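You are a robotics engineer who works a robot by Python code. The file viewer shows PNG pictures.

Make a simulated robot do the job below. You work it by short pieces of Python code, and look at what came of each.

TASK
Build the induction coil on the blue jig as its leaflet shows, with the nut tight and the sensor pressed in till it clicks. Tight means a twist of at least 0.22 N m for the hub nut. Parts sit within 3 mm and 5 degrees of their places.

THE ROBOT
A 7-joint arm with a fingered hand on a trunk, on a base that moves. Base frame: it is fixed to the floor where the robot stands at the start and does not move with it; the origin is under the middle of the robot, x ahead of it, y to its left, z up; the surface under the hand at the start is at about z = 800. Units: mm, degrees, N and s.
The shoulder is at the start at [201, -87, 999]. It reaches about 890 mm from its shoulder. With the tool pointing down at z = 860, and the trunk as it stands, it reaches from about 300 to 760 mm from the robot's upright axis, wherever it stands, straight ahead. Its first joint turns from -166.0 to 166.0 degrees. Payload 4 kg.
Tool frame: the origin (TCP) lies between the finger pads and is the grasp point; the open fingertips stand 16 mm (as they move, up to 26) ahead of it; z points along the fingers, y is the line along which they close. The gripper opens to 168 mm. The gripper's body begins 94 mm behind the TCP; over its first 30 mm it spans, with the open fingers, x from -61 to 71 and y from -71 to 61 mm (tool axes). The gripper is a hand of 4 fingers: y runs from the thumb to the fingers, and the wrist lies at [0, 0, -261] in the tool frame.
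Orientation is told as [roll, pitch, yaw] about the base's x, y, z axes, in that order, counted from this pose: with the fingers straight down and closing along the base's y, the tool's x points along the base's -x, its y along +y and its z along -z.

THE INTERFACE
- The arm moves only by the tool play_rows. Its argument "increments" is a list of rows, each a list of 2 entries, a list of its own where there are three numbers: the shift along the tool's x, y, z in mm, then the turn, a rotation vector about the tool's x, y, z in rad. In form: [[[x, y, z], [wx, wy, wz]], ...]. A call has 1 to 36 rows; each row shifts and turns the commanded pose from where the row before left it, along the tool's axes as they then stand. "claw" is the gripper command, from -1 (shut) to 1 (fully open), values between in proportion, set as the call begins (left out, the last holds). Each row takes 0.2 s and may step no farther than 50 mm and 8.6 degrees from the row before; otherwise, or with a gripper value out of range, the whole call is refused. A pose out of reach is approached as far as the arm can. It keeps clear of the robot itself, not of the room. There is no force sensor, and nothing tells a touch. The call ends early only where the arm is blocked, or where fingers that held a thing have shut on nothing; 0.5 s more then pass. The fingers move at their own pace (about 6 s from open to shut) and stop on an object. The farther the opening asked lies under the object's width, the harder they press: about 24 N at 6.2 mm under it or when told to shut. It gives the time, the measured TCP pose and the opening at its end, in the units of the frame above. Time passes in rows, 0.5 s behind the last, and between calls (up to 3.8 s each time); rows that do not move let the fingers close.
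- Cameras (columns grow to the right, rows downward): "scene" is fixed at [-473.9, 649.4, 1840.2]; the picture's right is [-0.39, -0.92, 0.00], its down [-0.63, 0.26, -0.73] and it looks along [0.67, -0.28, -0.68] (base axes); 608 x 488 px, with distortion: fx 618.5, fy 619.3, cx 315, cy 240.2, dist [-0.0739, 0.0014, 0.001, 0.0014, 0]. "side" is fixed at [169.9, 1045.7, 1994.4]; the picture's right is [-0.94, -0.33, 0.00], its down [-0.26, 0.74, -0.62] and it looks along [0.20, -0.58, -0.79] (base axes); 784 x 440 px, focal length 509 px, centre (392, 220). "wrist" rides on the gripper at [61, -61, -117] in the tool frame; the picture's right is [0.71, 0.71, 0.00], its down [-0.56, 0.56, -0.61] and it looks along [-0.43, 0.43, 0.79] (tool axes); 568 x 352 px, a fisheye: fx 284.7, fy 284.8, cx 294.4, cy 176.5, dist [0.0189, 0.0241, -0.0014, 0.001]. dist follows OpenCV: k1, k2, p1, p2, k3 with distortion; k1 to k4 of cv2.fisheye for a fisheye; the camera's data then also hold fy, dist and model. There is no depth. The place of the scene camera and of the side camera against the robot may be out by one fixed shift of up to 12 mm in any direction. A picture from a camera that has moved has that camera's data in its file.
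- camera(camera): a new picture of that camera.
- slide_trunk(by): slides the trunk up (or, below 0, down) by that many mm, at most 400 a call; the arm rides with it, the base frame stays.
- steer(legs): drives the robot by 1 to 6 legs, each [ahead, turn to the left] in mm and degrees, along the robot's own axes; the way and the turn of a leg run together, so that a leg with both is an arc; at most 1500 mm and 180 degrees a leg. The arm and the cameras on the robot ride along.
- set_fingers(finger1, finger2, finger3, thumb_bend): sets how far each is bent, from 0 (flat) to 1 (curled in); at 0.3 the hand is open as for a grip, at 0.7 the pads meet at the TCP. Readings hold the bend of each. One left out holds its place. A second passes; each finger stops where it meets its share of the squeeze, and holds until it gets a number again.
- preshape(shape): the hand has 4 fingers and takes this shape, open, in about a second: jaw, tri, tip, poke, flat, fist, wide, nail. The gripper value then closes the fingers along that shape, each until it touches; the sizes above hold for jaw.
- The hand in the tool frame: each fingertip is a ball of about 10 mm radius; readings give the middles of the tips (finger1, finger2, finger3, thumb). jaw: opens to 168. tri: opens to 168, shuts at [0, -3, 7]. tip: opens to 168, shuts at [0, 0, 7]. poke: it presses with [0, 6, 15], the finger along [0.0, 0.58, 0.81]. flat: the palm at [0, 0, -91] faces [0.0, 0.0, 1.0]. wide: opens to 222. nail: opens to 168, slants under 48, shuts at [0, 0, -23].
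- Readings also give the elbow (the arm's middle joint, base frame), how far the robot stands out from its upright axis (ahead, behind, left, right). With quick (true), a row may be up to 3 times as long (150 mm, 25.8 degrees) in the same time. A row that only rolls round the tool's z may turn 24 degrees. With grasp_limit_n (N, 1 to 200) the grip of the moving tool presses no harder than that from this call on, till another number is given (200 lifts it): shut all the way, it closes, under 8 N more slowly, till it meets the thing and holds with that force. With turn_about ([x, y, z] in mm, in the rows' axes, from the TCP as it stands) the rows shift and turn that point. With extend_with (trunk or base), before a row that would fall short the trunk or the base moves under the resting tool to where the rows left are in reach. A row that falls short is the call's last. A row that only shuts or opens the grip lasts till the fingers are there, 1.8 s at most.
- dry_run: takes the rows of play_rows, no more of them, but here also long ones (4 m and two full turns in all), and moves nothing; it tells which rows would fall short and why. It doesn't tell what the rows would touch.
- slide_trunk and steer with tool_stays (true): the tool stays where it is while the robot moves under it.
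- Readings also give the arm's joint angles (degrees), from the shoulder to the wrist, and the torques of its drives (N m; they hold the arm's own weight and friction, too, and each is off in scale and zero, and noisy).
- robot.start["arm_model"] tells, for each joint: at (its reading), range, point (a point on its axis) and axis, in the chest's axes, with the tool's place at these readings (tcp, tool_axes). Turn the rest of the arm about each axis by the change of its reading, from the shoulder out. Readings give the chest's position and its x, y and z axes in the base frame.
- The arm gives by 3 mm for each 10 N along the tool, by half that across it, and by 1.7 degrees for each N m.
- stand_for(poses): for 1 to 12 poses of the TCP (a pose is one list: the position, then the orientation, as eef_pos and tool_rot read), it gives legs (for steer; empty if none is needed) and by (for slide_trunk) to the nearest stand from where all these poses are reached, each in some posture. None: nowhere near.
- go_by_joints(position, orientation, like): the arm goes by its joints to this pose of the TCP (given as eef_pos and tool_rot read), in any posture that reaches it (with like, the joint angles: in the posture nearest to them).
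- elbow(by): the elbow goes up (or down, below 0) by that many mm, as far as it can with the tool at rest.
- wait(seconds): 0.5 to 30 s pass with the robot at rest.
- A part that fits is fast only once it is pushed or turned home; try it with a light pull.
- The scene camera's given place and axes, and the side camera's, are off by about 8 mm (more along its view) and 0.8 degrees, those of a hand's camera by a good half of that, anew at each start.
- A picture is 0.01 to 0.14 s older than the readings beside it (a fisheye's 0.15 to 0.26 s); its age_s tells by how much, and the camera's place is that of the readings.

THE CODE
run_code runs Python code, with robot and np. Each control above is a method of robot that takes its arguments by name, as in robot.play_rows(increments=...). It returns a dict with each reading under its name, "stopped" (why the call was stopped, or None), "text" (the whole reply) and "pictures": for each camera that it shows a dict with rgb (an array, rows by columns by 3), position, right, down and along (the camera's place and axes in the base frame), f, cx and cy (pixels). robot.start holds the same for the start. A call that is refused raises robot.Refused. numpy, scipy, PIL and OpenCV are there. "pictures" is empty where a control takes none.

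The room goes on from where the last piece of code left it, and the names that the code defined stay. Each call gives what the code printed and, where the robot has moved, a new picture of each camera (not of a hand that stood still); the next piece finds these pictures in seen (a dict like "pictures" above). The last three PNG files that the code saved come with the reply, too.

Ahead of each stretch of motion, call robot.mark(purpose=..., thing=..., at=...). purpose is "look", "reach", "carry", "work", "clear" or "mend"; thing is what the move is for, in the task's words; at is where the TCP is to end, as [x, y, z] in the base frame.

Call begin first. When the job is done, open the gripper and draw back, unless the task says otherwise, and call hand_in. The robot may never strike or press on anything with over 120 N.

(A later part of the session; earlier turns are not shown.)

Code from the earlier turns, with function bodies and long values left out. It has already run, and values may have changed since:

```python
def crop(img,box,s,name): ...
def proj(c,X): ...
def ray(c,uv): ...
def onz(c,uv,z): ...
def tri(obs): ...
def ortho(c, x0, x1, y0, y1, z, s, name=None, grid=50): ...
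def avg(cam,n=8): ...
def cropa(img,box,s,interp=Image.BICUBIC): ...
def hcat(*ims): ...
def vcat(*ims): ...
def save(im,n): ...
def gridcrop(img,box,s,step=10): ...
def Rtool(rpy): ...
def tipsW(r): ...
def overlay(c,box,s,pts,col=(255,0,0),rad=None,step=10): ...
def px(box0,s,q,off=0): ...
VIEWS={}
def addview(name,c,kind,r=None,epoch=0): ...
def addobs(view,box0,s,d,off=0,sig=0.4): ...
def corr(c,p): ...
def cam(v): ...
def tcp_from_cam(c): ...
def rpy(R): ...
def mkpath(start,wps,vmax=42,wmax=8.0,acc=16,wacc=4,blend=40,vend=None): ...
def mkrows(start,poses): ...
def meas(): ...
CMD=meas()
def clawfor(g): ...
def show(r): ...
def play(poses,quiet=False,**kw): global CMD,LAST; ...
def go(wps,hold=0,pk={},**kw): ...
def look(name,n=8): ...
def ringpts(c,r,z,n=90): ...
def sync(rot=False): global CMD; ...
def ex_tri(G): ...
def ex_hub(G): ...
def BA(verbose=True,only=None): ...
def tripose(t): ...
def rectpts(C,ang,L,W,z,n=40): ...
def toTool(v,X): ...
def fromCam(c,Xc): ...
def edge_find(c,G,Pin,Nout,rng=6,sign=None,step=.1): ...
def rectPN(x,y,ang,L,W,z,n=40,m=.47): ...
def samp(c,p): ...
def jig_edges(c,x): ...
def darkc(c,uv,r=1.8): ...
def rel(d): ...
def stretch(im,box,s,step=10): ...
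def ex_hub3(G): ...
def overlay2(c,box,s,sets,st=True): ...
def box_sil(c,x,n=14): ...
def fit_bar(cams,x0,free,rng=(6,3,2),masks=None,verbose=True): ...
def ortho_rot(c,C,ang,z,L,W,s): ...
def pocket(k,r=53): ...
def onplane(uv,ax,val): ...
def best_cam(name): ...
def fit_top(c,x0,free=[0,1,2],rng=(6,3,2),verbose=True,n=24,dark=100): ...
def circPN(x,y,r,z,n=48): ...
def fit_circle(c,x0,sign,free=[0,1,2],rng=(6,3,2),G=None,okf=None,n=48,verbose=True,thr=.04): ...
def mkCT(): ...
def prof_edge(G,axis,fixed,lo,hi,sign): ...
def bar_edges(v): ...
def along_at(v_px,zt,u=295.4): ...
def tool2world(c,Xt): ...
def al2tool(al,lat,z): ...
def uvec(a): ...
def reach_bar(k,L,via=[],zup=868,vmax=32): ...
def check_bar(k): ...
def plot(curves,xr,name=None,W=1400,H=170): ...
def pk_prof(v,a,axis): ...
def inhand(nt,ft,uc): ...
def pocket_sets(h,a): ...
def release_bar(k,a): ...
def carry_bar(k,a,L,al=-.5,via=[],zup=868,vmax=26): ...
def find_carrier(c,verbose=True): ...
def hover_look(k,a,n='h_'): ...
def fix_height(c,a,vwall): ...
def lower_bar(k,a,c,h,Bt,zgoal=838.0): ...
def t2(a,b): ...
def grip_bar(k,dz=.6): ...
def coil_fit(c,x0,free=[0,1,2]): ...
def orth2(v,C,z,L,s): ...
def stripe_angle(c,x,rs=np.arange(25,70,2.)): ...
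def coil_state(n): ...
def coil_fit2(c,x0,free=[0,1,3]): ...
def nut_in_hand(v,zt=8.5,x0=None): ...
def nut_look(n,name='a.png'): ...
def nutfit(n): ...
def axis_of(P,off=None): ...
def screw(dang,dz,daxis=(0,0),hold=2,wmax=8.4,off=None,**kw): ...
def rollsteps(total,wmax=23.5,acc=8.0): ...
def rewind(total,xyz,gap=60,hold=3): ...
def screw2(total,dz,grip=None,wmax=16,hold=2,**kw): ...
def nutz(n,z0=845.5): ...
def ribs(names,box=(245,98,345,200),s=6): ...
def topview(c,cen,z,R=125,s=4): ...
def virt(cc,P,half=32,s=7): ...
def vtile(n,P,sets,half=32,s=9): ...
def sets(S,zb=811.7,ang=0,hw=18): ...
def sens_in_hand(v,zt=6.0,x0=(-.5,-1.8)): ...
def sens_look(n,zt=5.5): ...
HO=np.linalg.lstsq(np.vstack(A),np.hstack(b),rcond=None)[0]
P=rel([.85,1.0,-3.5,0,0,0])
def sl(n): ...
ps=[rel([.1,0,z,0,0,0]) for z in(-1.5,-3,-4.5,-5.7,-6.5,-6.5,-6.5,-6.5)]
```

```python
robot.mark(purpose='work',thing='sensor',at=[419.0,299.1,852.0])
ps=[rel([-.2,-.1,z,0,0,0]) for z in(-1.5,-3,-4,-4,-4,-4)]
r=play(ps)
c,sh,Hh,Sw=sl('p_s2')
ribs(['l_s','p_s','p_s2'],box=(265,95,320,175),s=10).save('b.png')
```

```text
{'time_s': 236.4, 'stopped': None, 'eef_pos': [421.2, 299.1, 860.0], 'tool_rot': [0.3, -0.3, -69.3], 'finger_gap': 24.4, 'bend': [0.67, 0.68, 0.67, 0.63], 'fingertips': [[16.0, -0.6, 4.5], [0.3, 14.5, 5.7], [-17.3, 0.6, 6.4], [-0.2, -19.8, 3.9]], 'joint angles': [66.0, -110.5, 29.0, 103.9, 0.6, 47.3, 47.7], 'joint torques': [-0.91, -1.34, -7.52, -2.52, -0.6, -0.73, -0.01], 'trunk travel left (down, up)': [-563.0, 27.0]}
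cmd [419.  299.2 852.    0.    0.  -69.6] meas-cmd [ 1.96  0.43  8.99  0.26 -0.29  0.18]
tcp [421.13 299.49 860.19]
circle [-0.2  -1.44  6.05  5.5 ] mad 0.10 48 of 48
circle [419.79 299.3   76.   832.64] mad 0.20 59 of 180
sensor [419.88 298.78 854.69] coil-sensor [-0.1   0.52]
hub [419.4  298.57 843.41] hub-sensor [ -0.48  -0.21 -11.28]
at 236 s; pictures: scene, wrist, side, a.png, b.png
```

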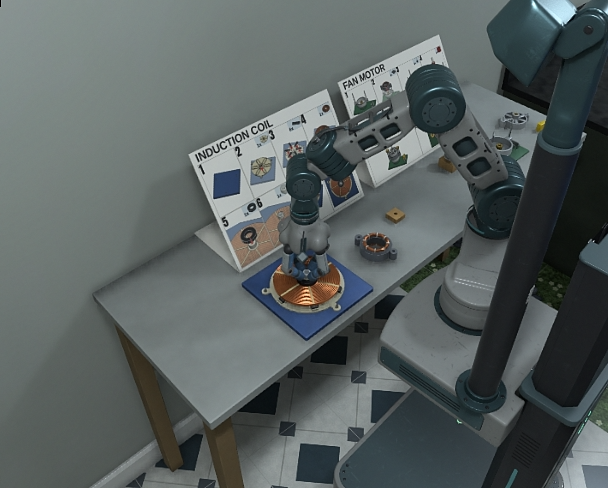

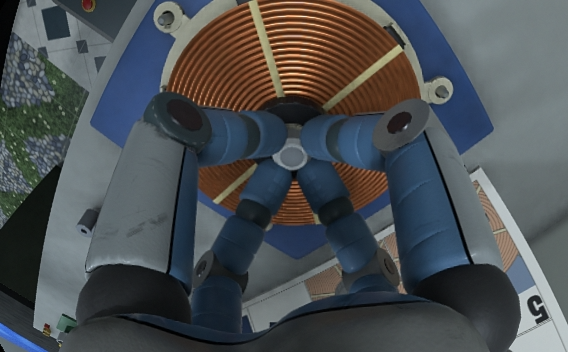

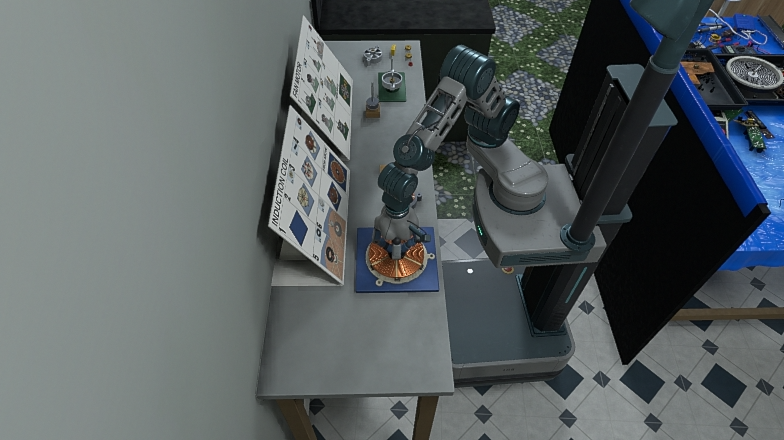

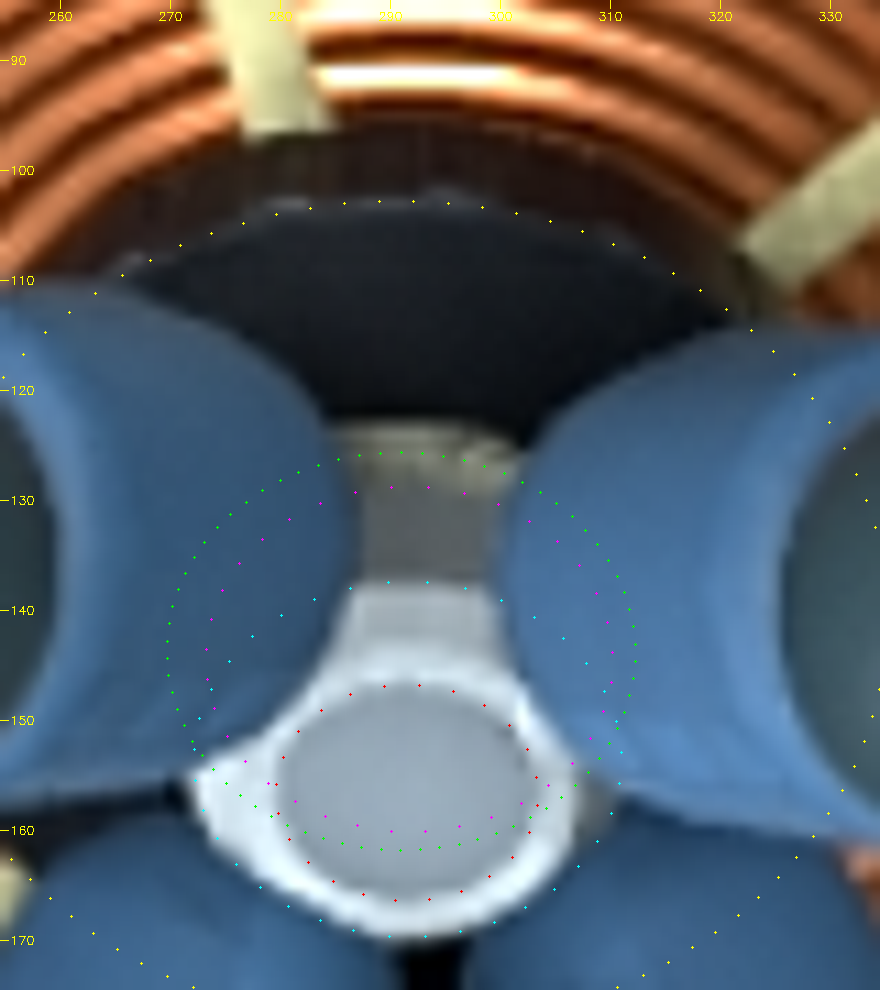

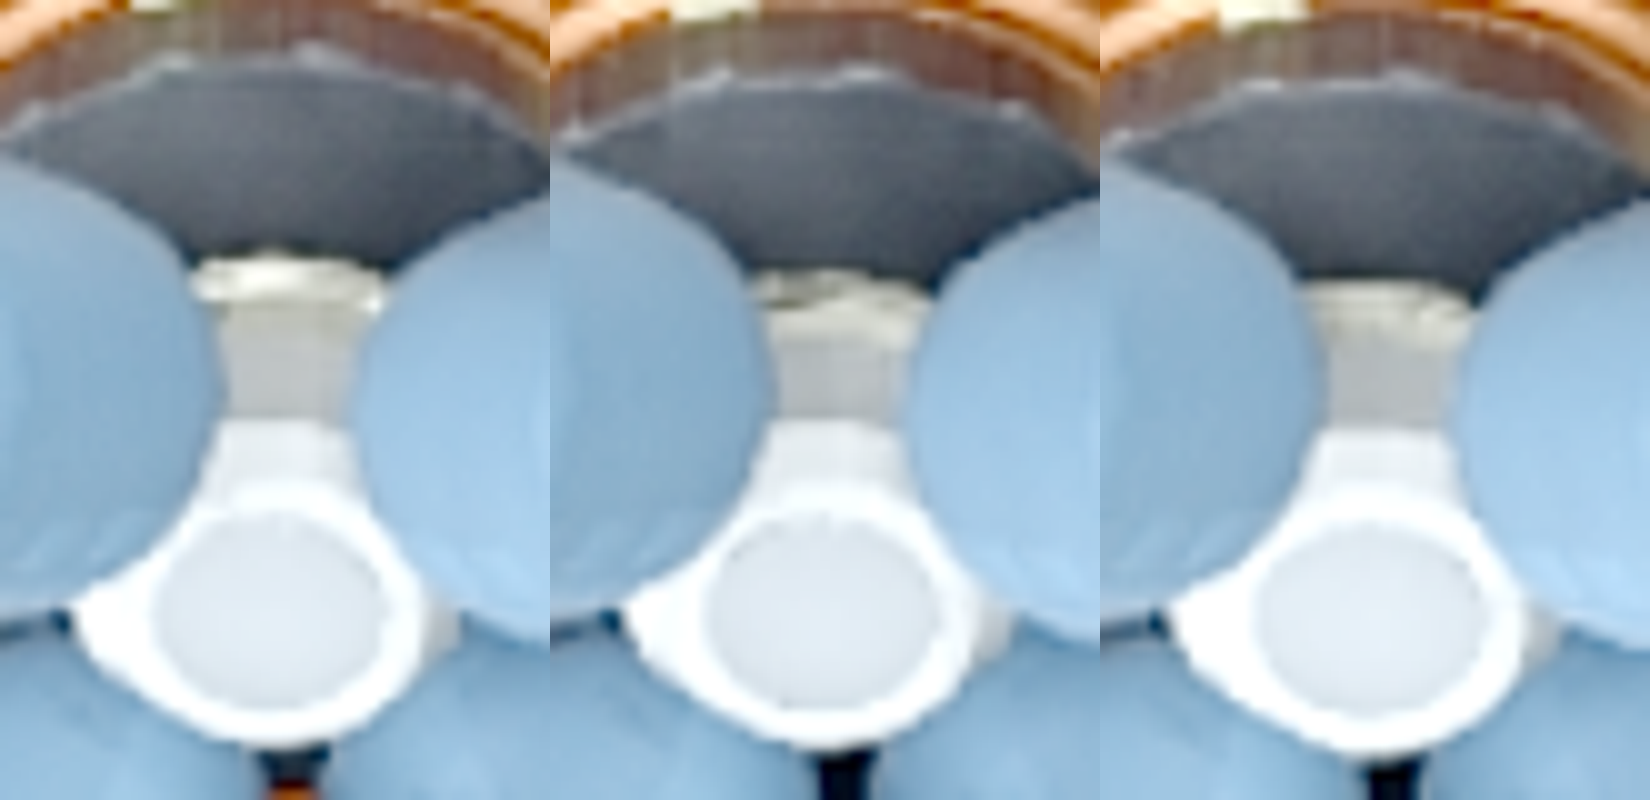

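```python
robot.mark(purpose='work',thing='sensor',at=[419.1,299.2,861.0])
ps=[rel([.1,0,z,0,0,0]) for z in(3,6,7.8,9,9,9,9,9)]
r=play(ps)
c,sh,Hh,Sw=sl('q_s')
ribs(['p_s','p_s2','q_s'],box=(265,95,320,175),s=10).save('b.png')
```

```text
{'time_s': 238.6, 'stopped': None, 'eef_pos': [420.4, 299.1, 863.2], 'tool_rot': [0.0, -0.2, -69.4], 'finger_gap': 24.0, 'bend': [0.67, 0.68, 0.67, 0.63], 'fingertips': [[16.5, 0.4, 5.6], [0.3, 14.5, 5.7], [-17.3, 0.6, 6.4], [-0.2, -19.8, 3.9]], 'joint angles': [66.1, -110.3, 28.4, 104.1, 0.2, 47.6, 47.7], 'joint torques': [0.14, -0.46, -13.96, -5.56, -0.07, 0.02, -0.03], 'trunk travel left (down, up)': [-563.0, 27.0]}
cmd [419.1 299.2 861.    0.    0.  -69.6] meas-cmd [ 0.5  -0.42  2.37  0.01 -0.14  0.22]
tcp [420.05 299.06 862.98]
circle [-0.1  -1.51  6.    5.5 ] mad 0.10 48 of 48
circle [418.98 299.64  76.   832.81] mad 0.21 59 of 180
sensor [418.68 298.42 857.48] coil-sensor [0.3  1.22]
hub [418.6  298.91 843.58] hub-sensor [ -0.08   0.49 -13.9 ]
at 239 s; pictures: scene, wrist, side, a.png, b.png
```

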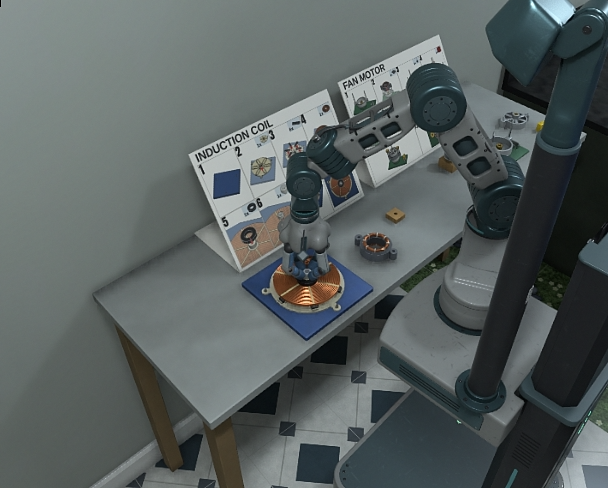

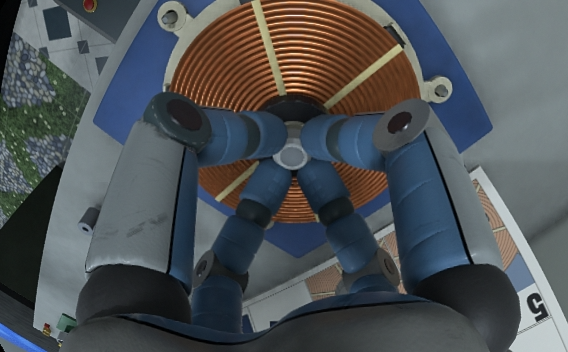

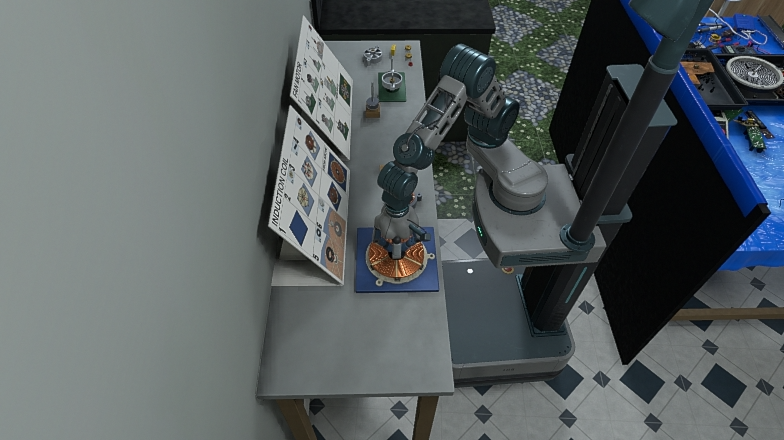

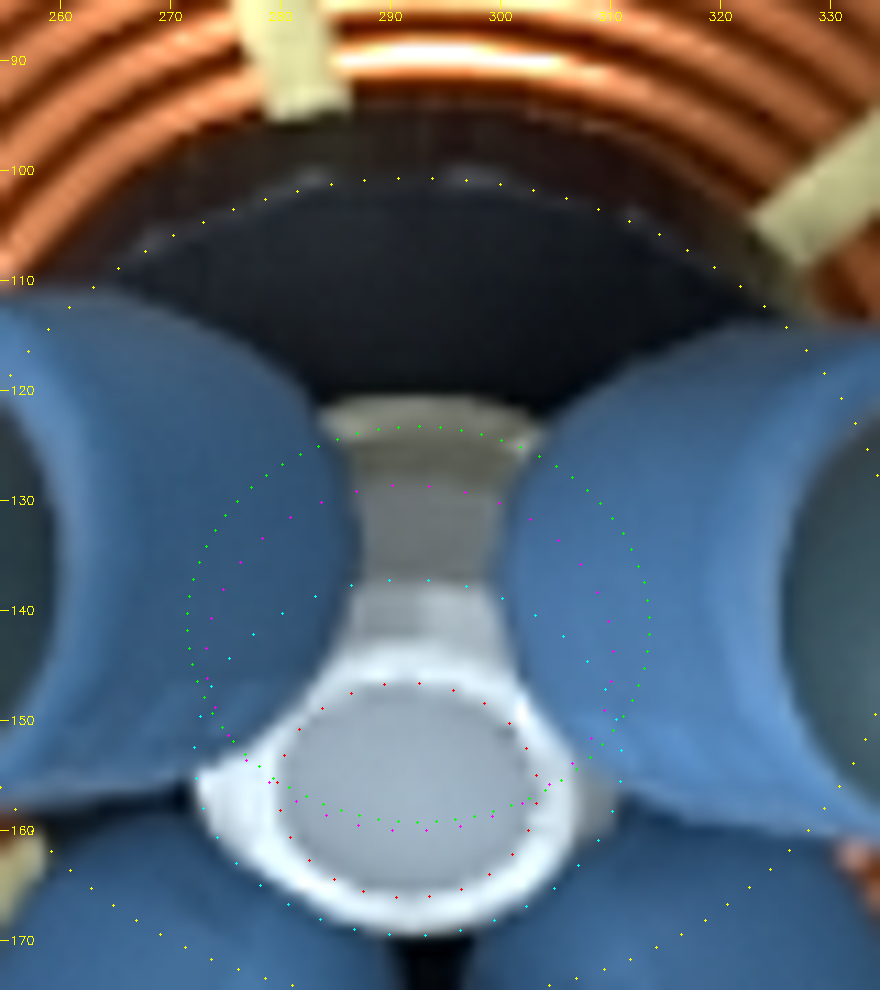

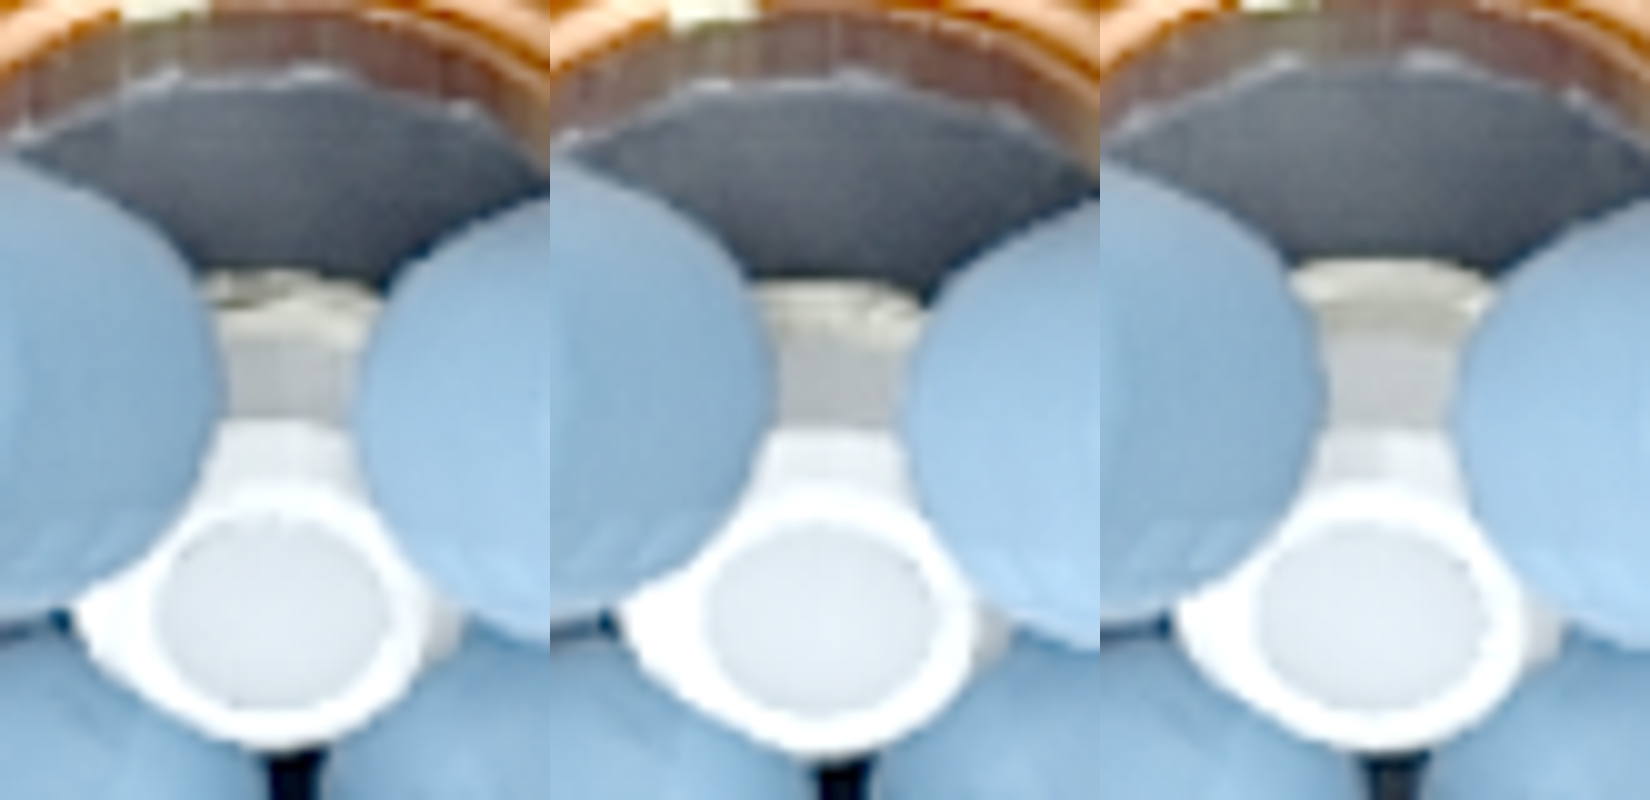

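```python
robot.mark(purpose='work',thing='sensor',at=[419.1,299.35,858.8])
Z=lambda z,x=419.1,y=299.35:np.array([x,y,z,0,0,-69.6])
r=play([Z(z) for z in(864,868,870,870,868,865.5,863,861,859.5,858.8,858.8,858.8,858.8)])
c,sh,Hh,Sw=sl('l_s2')
```

```text
{'time_s': 241.7, 'stopped': None, 'eef_pos': [421.7, 298.6, 861.5], 'tool_rot': [0.1, -0.3, -69.4], 'finger_gap': 23.8, 'bend': [0.67, 0.68, 0.67, 0.63], 'fingertips': [[16.5, 0.4, 5.6], [0.3, 14.5, 5.7], [-17.3, 0.6, 6.4], [-0.2, -19.8, 3.9]], 'joint angles': [65.7, -110.0, 28.5, 104.4, 0.3, 47.3, 47.7], 'joint torques': [-0.05, -0.5, -12.71, -4.82, -0.08, -0.1, -0.02], 'trunk travel left (down, up)': [-563.0, 27.0]}
cmd [419.1 299.4 858.8   0.    0.  -69.6] meas-cmd [ 1.71 -1.8   3.43 -0.01 -0.22  0.22]
tcp [421.31 298.23 861.56]
circle [ 0.07 -1.58  6.03  5.5 ] mad 0.11 48 of 48
circle [419.95 298.71  76.   833.25] mad 0.21 57 of 180
sensor [419.81 297.72 856.06] coil-sensor [0.14 0.99]
hub [419.56 297.98 844.02] hub-sensor [ -0.25   0.26 -12.05]
at 242 s; pictures: scene, wrist, side, a.png
```

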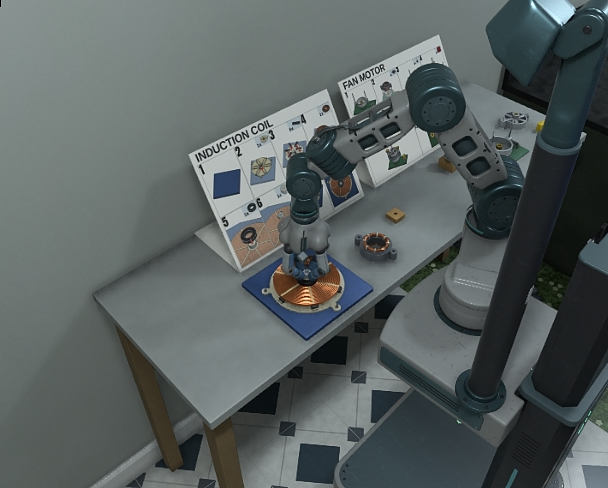

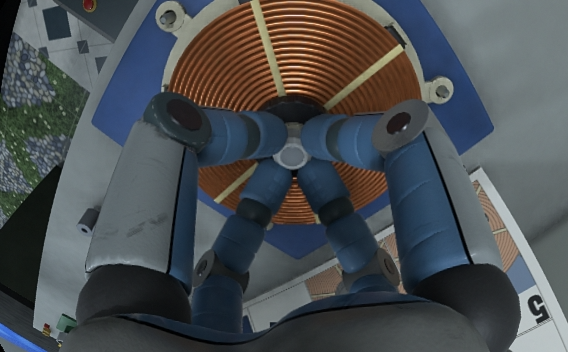

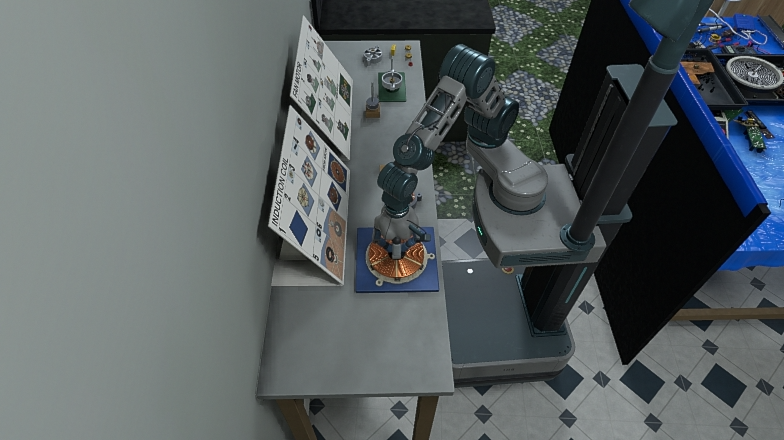

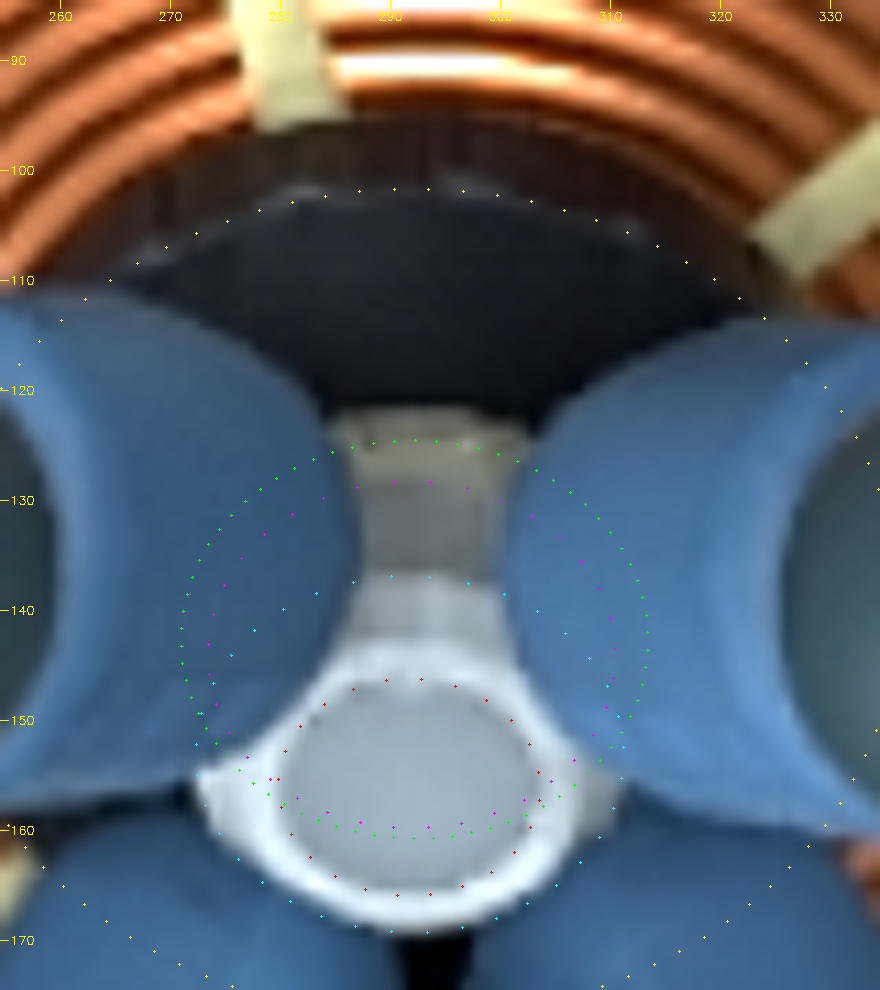

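```python
robot.mark(purpose='work',thing='sensor',at=[417.5,298.9,862.0])
r=play([CMD.copy(),Z(861,418.3,299.1)]+[Z(862.0,417.5,298.9)]*4,claw=clawfor(36))
def sens_height(n):
    c,sh,Hh,Sw=sl(n)
    dv=Sw-c['position'];u=dv[:2]/np.linalg.norm(dv[:2]);t=((Hh-c['position'])[:2]@u)/(dv[:2]@u);top=c['position']+dv*t
    print('disc over hub top (coaxial)',round(top[2]-Hh[2],2),'lateral',(top-Hh)[:2].round(2));return c,Hh,top
c,Hh,top=sens_height('o_s')
save(overlay2(c,(250,95,340,185),11,[ringpts(top,6,top[2],24),ringpts(Hh,11.5,Hh[2],36),ringpts(top,10,top[2]-11.3,36)]),'a.png')
ribs(['g_s','o_s'],box=(255,100,335,185),s=10).save('b.png')
```

```text
{'time_s': 243.7, 'stopped': None, 'eef_pos': [418.8, 296.6, 864.2], 'tool_rot': [0.0, -0.2, -69.4], 'finger_gap': 35.1, 'bend': [0.61, 0.61, 0.61, 0.62], 'fingertips': [[27.6, 0.5, 6.9], [0.1, 26.3, 7.7], [-27.7, 0.6, 6.1], [-0.2, -26.6, 6.9]], 'joint angles': [65.7, -110.2, 28.0, 104.6, 0.2, 47.5, 47.9], 'joint torques': [-0.09, -0.32, -13.47, -5.28, -0.06, 0.04, -0.03], 'trunk travel left (down, up)': [-563.0, 27.0]}
cmd [417.5 298.9 862.    0.    0.  -69.6] meas-cmd [ 1.06 -0.24  1.93 -0.05 -0.08  0.27]
tcp [418.73 297.78 863.77]
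circle [ 1.5  -1.06  5.94  5.5 ] mad 0.09 48 of 48
circle [419.06 298.78  76.   833.29] mad 0.20 66 of 180
sensor [417.21 298.8  858.26] coil-sensor [ 1.85 -0.02]
hub [418.67 298.04 844.06] hub-sensor [  1.47  -0.76 -14.2 ]
disc over hub top (coaxial) 11.73 lateral [0.03 0.07]
at 244 s; pictures: scene, wrist, side, a.png, b.png
```

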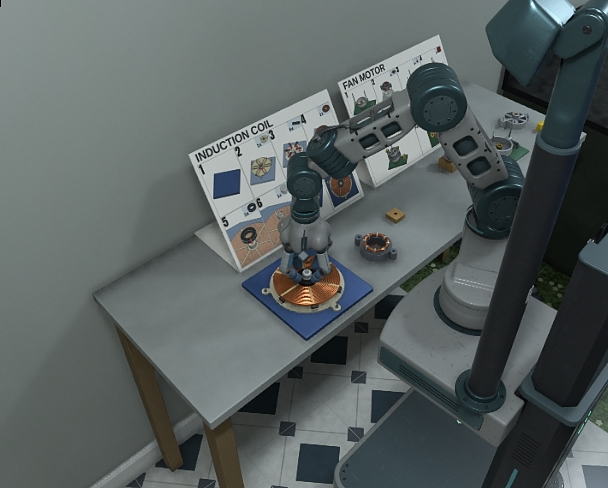

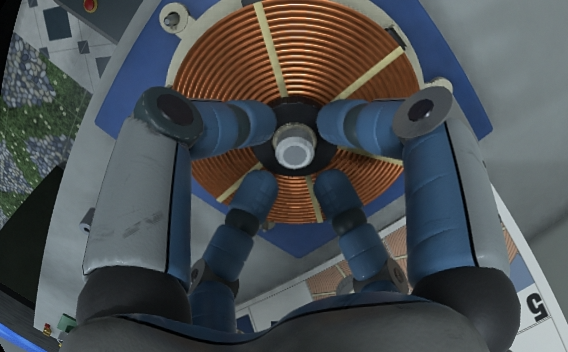

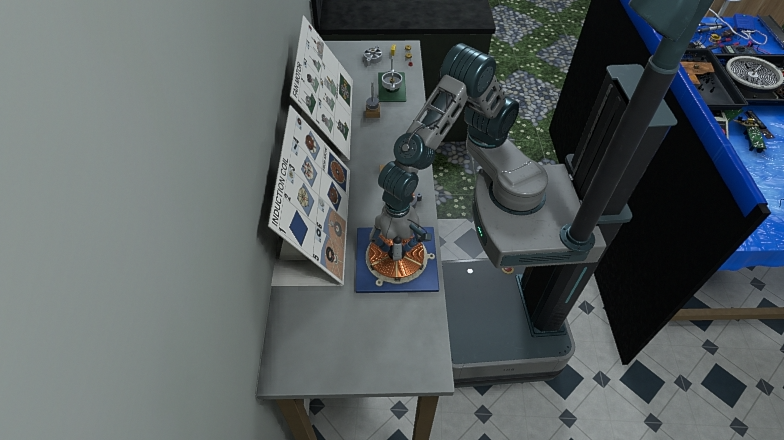

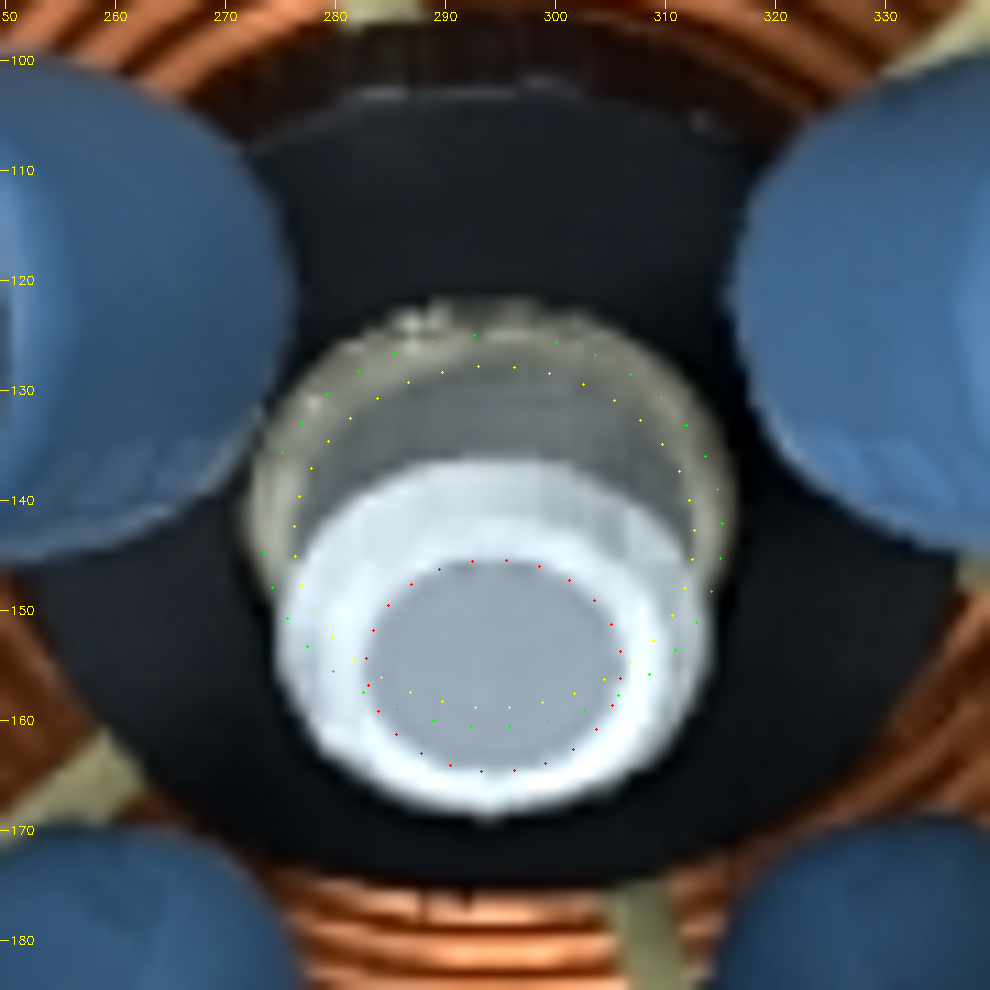

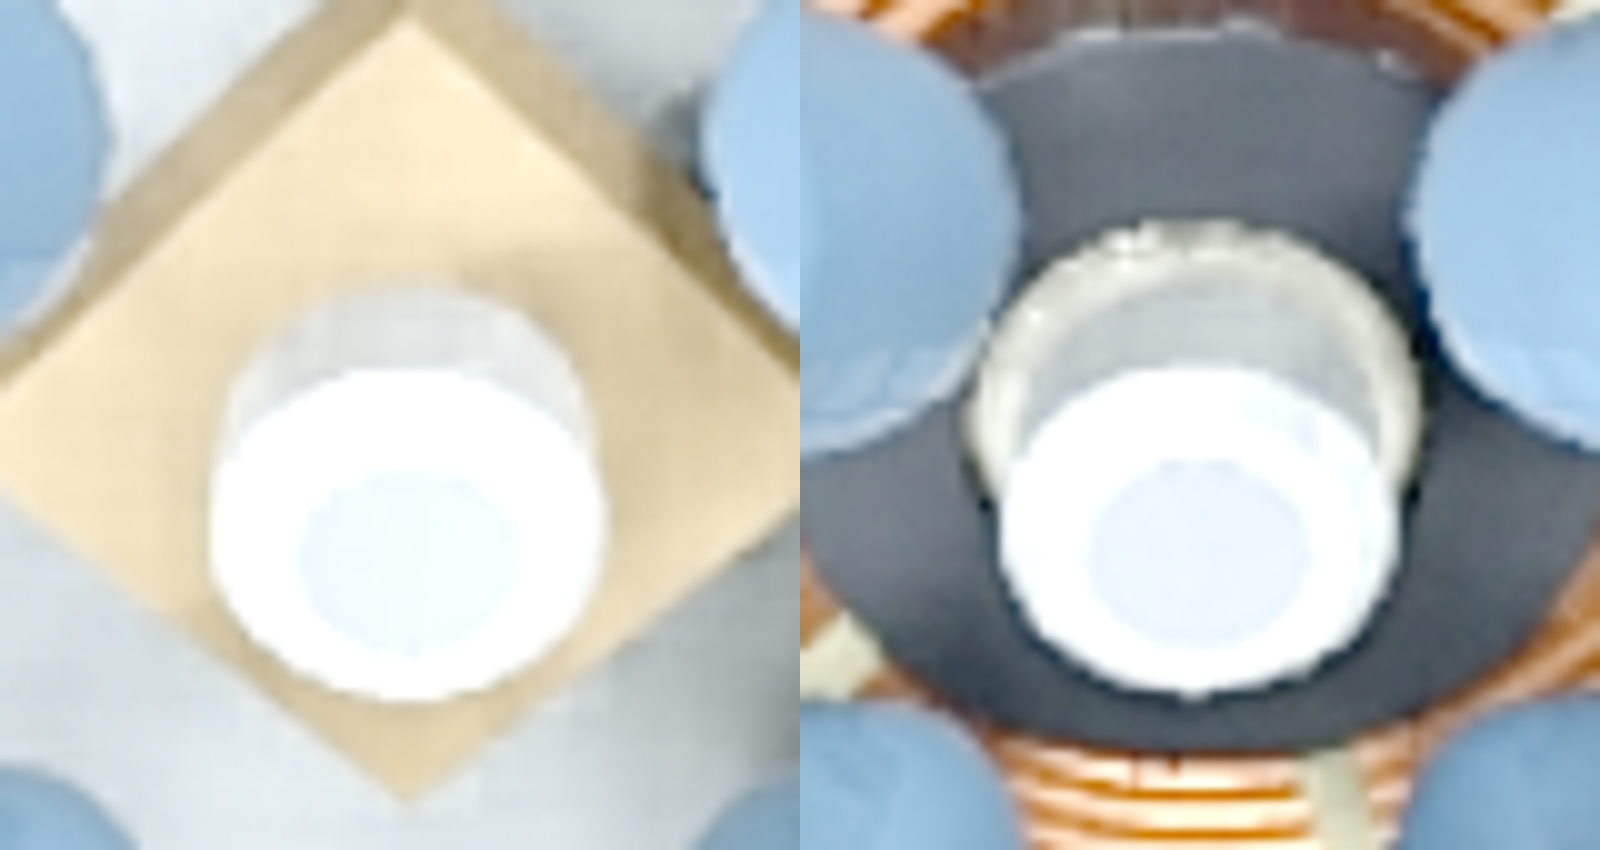

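```python
robot.mark(purpose='work',thing='sensor',at=[417.4,298.7,856.0])
r=play([CMD.copy()]*2+[Z(z,417.4,298.7) for z in(860.5,859,857.5,856,856,856,856)],claw=-1,grasp_limit_n=14)
c,Hh,top=sens_height('p_s3');print('tcp-hub',c['tcp'][2]-Hh[2])
```

```text
{'time_s': 246.7, 'stopped': None, 'eef_pos': [418.8, 297.6, 861.2], 'tool_rot': [0.1, -0.1, -69.4], 'finger_gap': 15.2, 'bend': [0.67, 0.67, 0.67, 0.66], 'fingertips': [[17.3, -0.1, 6.3], [-0.4, 16.3, 7.1], [-16.5, 0.2, 5.6], [0.5, -16.2, 5.6]], 'joint angles': [65.6, -110.2, 28.2, 104.7, 0.3, 47.1, 47.9], 'joint torques': [-0.14, -0.31, -9.74, -3.28, -0.12, -0.32, -0.02], 'trunk travel left (down, up)': [-563.0, 27.0]}
cmd [417.4 298.7 856.    0.    0.  -69.6] meas-cmd [ 1.16  1.31  6.32  0.07 -0.04  0.26]
tcp [418.72 298.95 861.46]
circle [ 1.16 -0.28  5.88  5.5 ] mad 0.16 33 of 48
circle [419.39 299.82  76.   832.23] mad 0.20 64 of 180
sensor [418.06 299.93 855.96] coil-sensor [ 1.32 -0.12]
hub [419.   299.08 843.  ] hub-sensor [  0.94  -0.85 -12.96]
disc over hub top (coaxial) 11.17 lateral [0.16 0.36]
tcp-hub 18.458748355133594
at 248 s; pictures: scene, wrist, side, a.png
```

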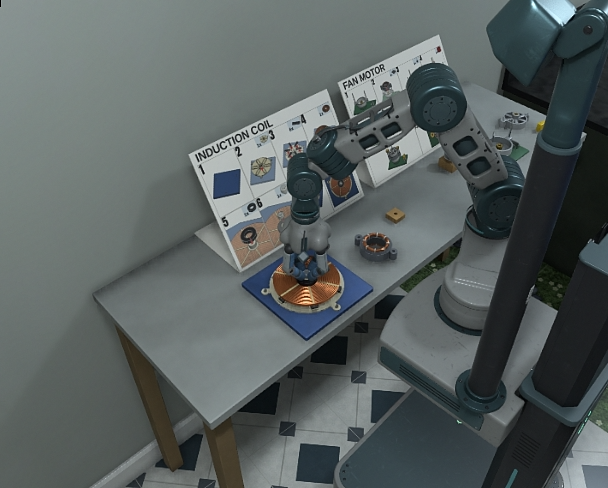

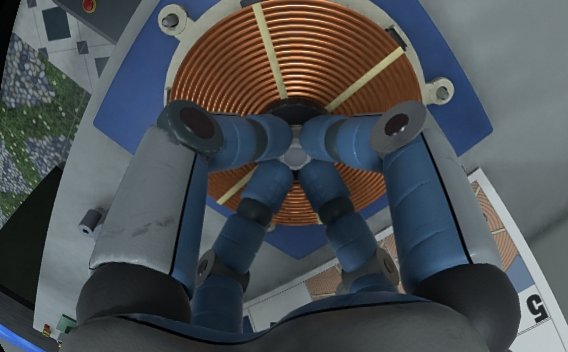

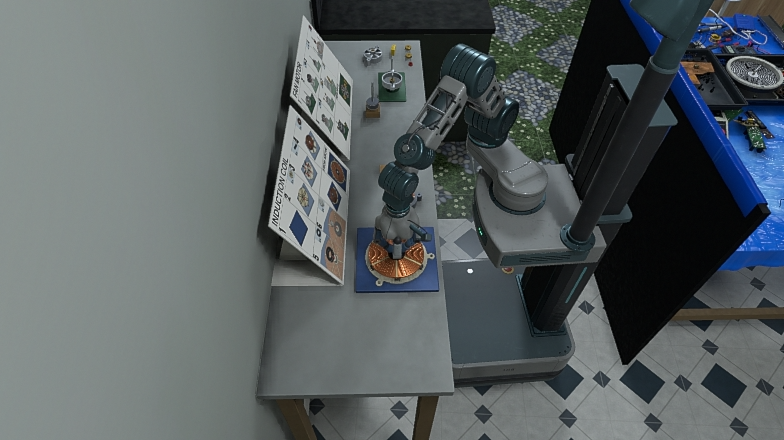

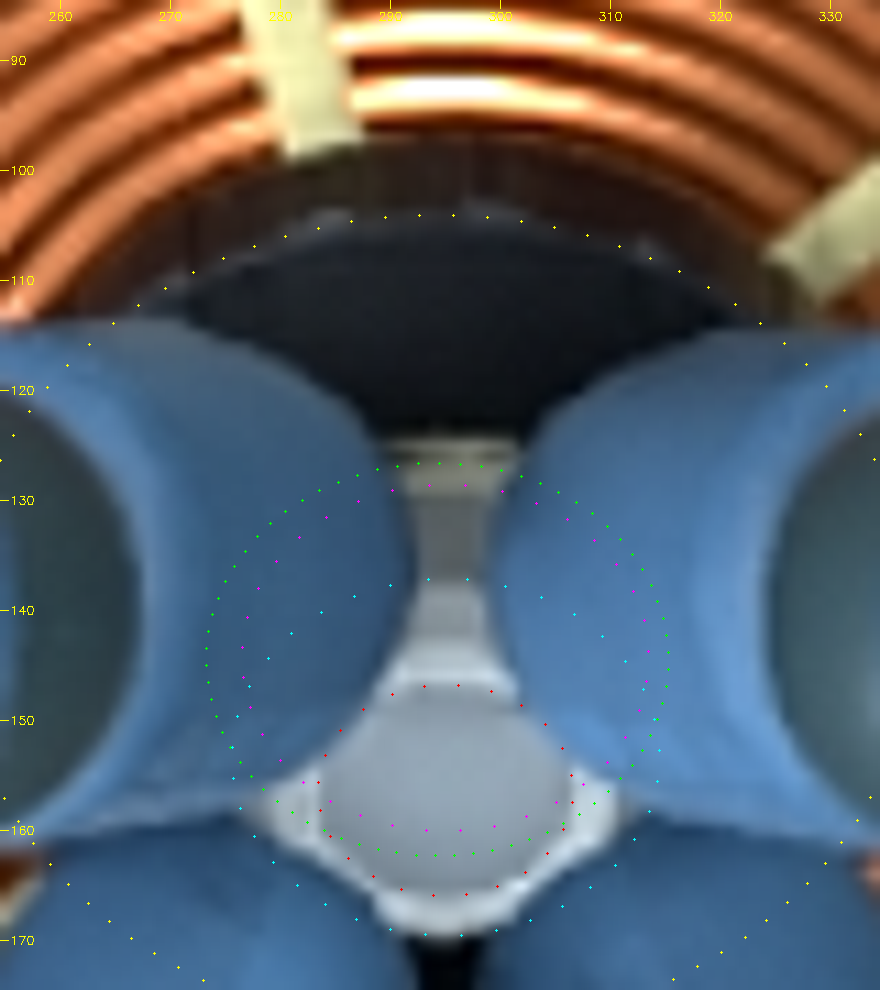

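```python
from scipy.ndimage import gaussian_filter1d,map_coordinates
def prof(n,u):
    a=np.log(np.asarray(VIEWS[n]['c']['rgb'],float).mean(2)+20);v=np.arange(90,180,.1)
    p=np.mean([map_coordinates(a,[v,np.full(len(v),u+k)],order=3) for k in(-1.5,-.5,.5,1.5)],0);g=gaussian_filter1d(p,4,order=1)
    def pk(a,b,s):
        m=(v>a)&(v<b);return round(float(v[m][np.argmax(s*g[m])]),1)
    e=[pk(117,125.5,1),pk(134,141,1),pk(166,173,-1)]
    print(n,e,'diffs',round(e[1]-e[0],1),round(e[2]-e[0],1))
for n,u in[('l_s',292),('p_s',292),('p_s2',292),('q_s',292.5),('l_s2',292.5),('o_s',294.3),('p_s3',295)]:prof(n,u)
robot.mark(purpose='work',thing='sensor',at=[417.4,298.7,851.5])
r=play([Z(z,417.4,298.7) for z in(854.5,853,851.5,851.5,851.5,851.5)])
c,Hh,top=sens_height('p_s4');print('tcp-hub',c['tcp'][2]-Hh[2]);prof('p_s4',295)
```

```text
l_s [120.4, 136.6, 169.3] diffs 16.2 48.9
p_s [121.6, 136.6, 169.5] diffs 15.0 47.9
p_s2 [122.8, 137.5, 170.0] diffs 14.7 47.2
q_s [120.5, 137.6, 169.6] diffs 17.1 49.1
l_s2 [121.6, 136.7, 169.5] diffs 15.1 47.9
o_s [121.7, 136.4, 168.6] diffs 14.7 46.9
p_s3 [124.2, 137.6, 169.8] diffs 13.4 45.6
{'time_s': 249.3, 'stopped': None, 'eef_pos': [419.0, 297.7, 860.9], 'tool_rot': [0.4, 0.0, -69.4], 'finger_gap': 15.1, 'bend': [0.67, 0.67, 0.67, 0.66], 'fingertips': [[17.3, -0.1, 6.3], [-0.5, 15.5, 7.3], [-16.5, 0.2, 5.6], [0.3, -17.3, 5.6]], 'joint angles': [65.6, -110.2, 28.3, 104.7, 0.3, 46.9, 47.9], 'joint torques': [-0.49, -0.44, -6.15, -1.74, -0.11, -0.74, -0.03], 'trunk travel left (down, up)': [-563.0, 27.0]}
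cmd [417.4 298.7 851.5   0.    0.  -69.6] meas-cmd [ 1.25  1.37 10.5   0.2   0.02  0.22]
tcp [418.88 299.03 861.15]
circle [ 0.96 -0.34  5.94  5.5 ] mad 0.13 34 of 48
circle [419.45 299.81  76.   832.34] mad 0.21 63 of 180
sensor [418.24 299.82 855.65] coil-sensor [ 1.21 -0.01]
hub [419.07 299.08 843.1 ] hub-sensor [  0.83  -0.74 -12.55]
disc over hub top (coaxial) 10.99 lateral [0.14 0.31]
tcp-hub 18.048009048945573
p_s4 [124.2, 137.8, 169.9] diffs 13.6 45.7
at 249 s; pictures: scene, wrist, side, a.png
```

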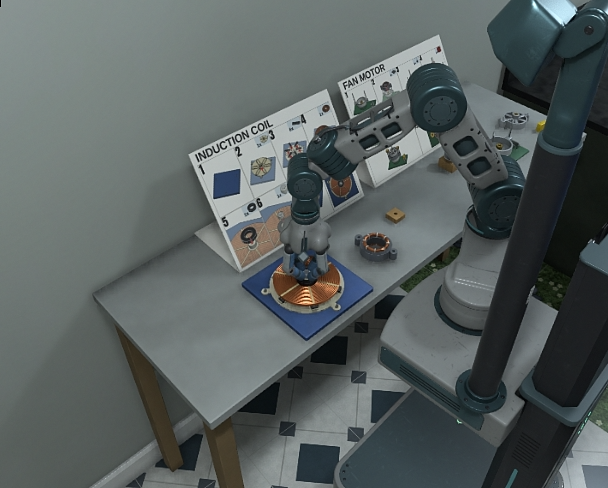

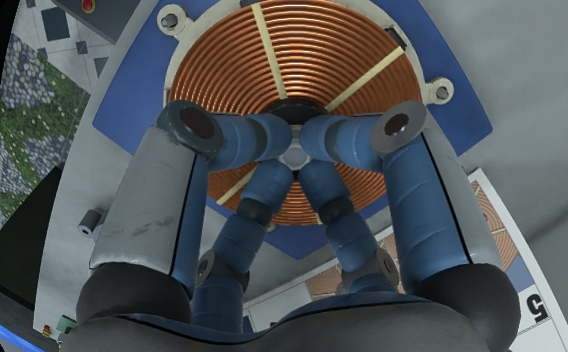

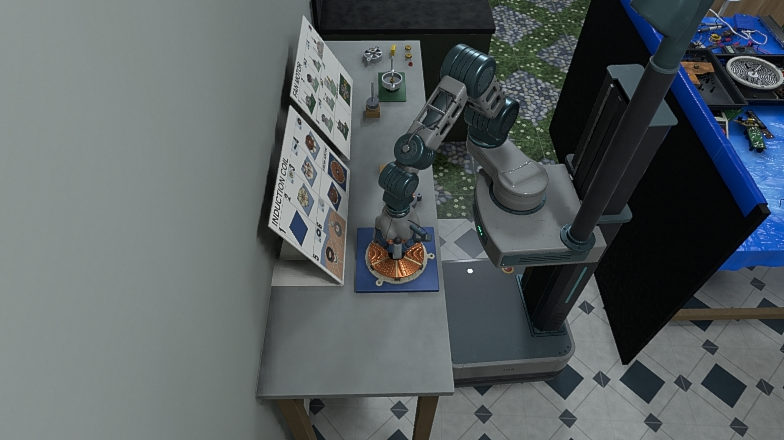

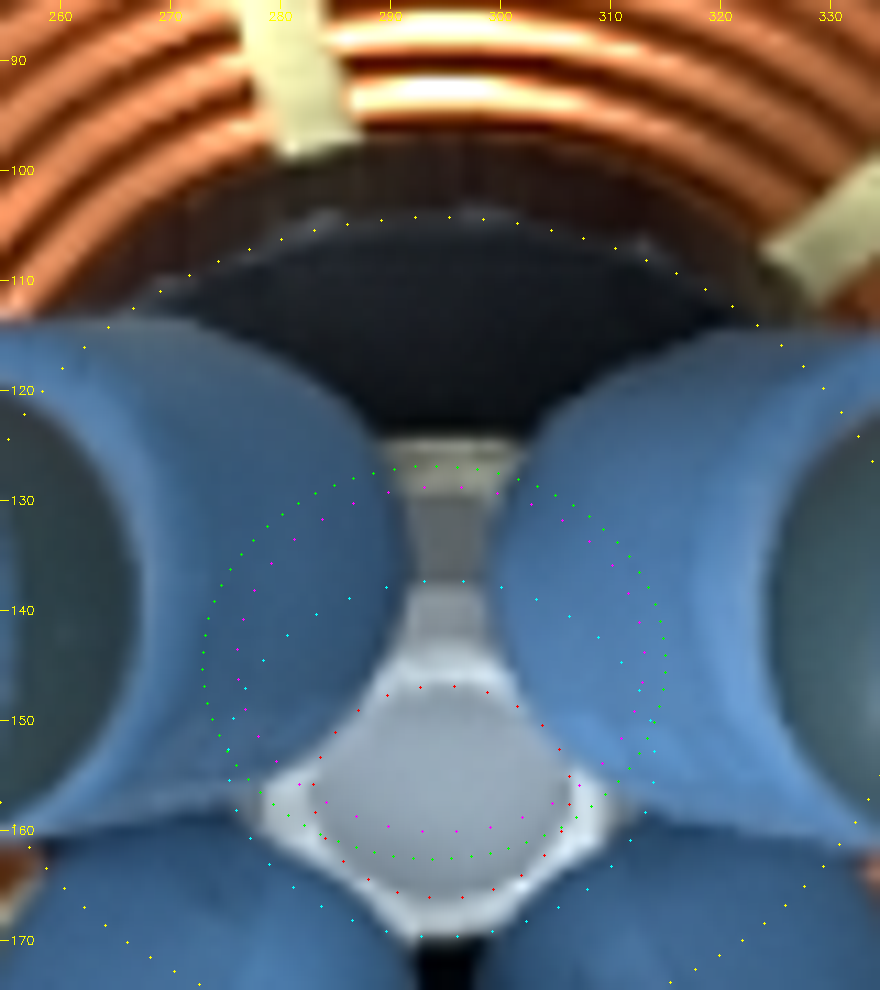

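```python
robot.mark(purpose='work',thing='sensor',at=[417.4,298.7,861.4])
r=play([Z(z,417.4,298.7) for z in(854.5,857.5,859.5,860.6,861.4,861.4,861.4,861.4,861.4)])
c,Hh,top=sens_height('q_s2');print('tcp-hub',c['tcp'][2]-Hh[2]);prof('q_s2',295)
```

```text
{'time_s': 251.2, 'stopped': None, 'eef_pos': [418.9, 297.8, 863.3], 'tool_rot': [0.0, -0.3, -69.4], 'finger_gap': 14.6, 'bend': [0.67, 0.67, 0.67, 0.66], 'fingertips': [[17.3, -0.1, 6.3], [-0.4, 16.8, 6.7], [-16.5, 0.2, 5.6], [0.0, -17.5, 7.1]], 'joint angles': [65.4, -110.0, 28.0, 104.8, 0.2, 47.4, 47.9], 'joint torques': [0.12, -0.33, -13.45, -5.25, 0.04, 0.0, -0.01], 'trunk travel left (down, up)': [-563.0, 27.0]}
cmd [417.4 298.7 861.4   0.    0.  -69.6] meas-cmd [ 1.53 -0.03  1.41 -0.09 -0.09  0.31]
tcp [418.97 298.38 862.75]
circle [ 1.72 -0.86  5.92  5.5 ] mad 0.10 36 of 48
circle [419.56 299.25  76.   832.53] mad 0.19 65 of 180
sensor [417.55 299.68 857.25] coil-sensor [ 2.01 -0.42]
hub [419.17 298.52 843.3 ] hub-sensor [  1.62  -1.16 -13.95]
disc over hub top (coaxial) 11.02 lateral [0.16 0.35]
tcp-hub 19.452979901683648
q_s2 [122.7, 136.6, 168.7] diffs 13.9 46.0
at 251 s; pictures: scene, wrist, side, a.png
```

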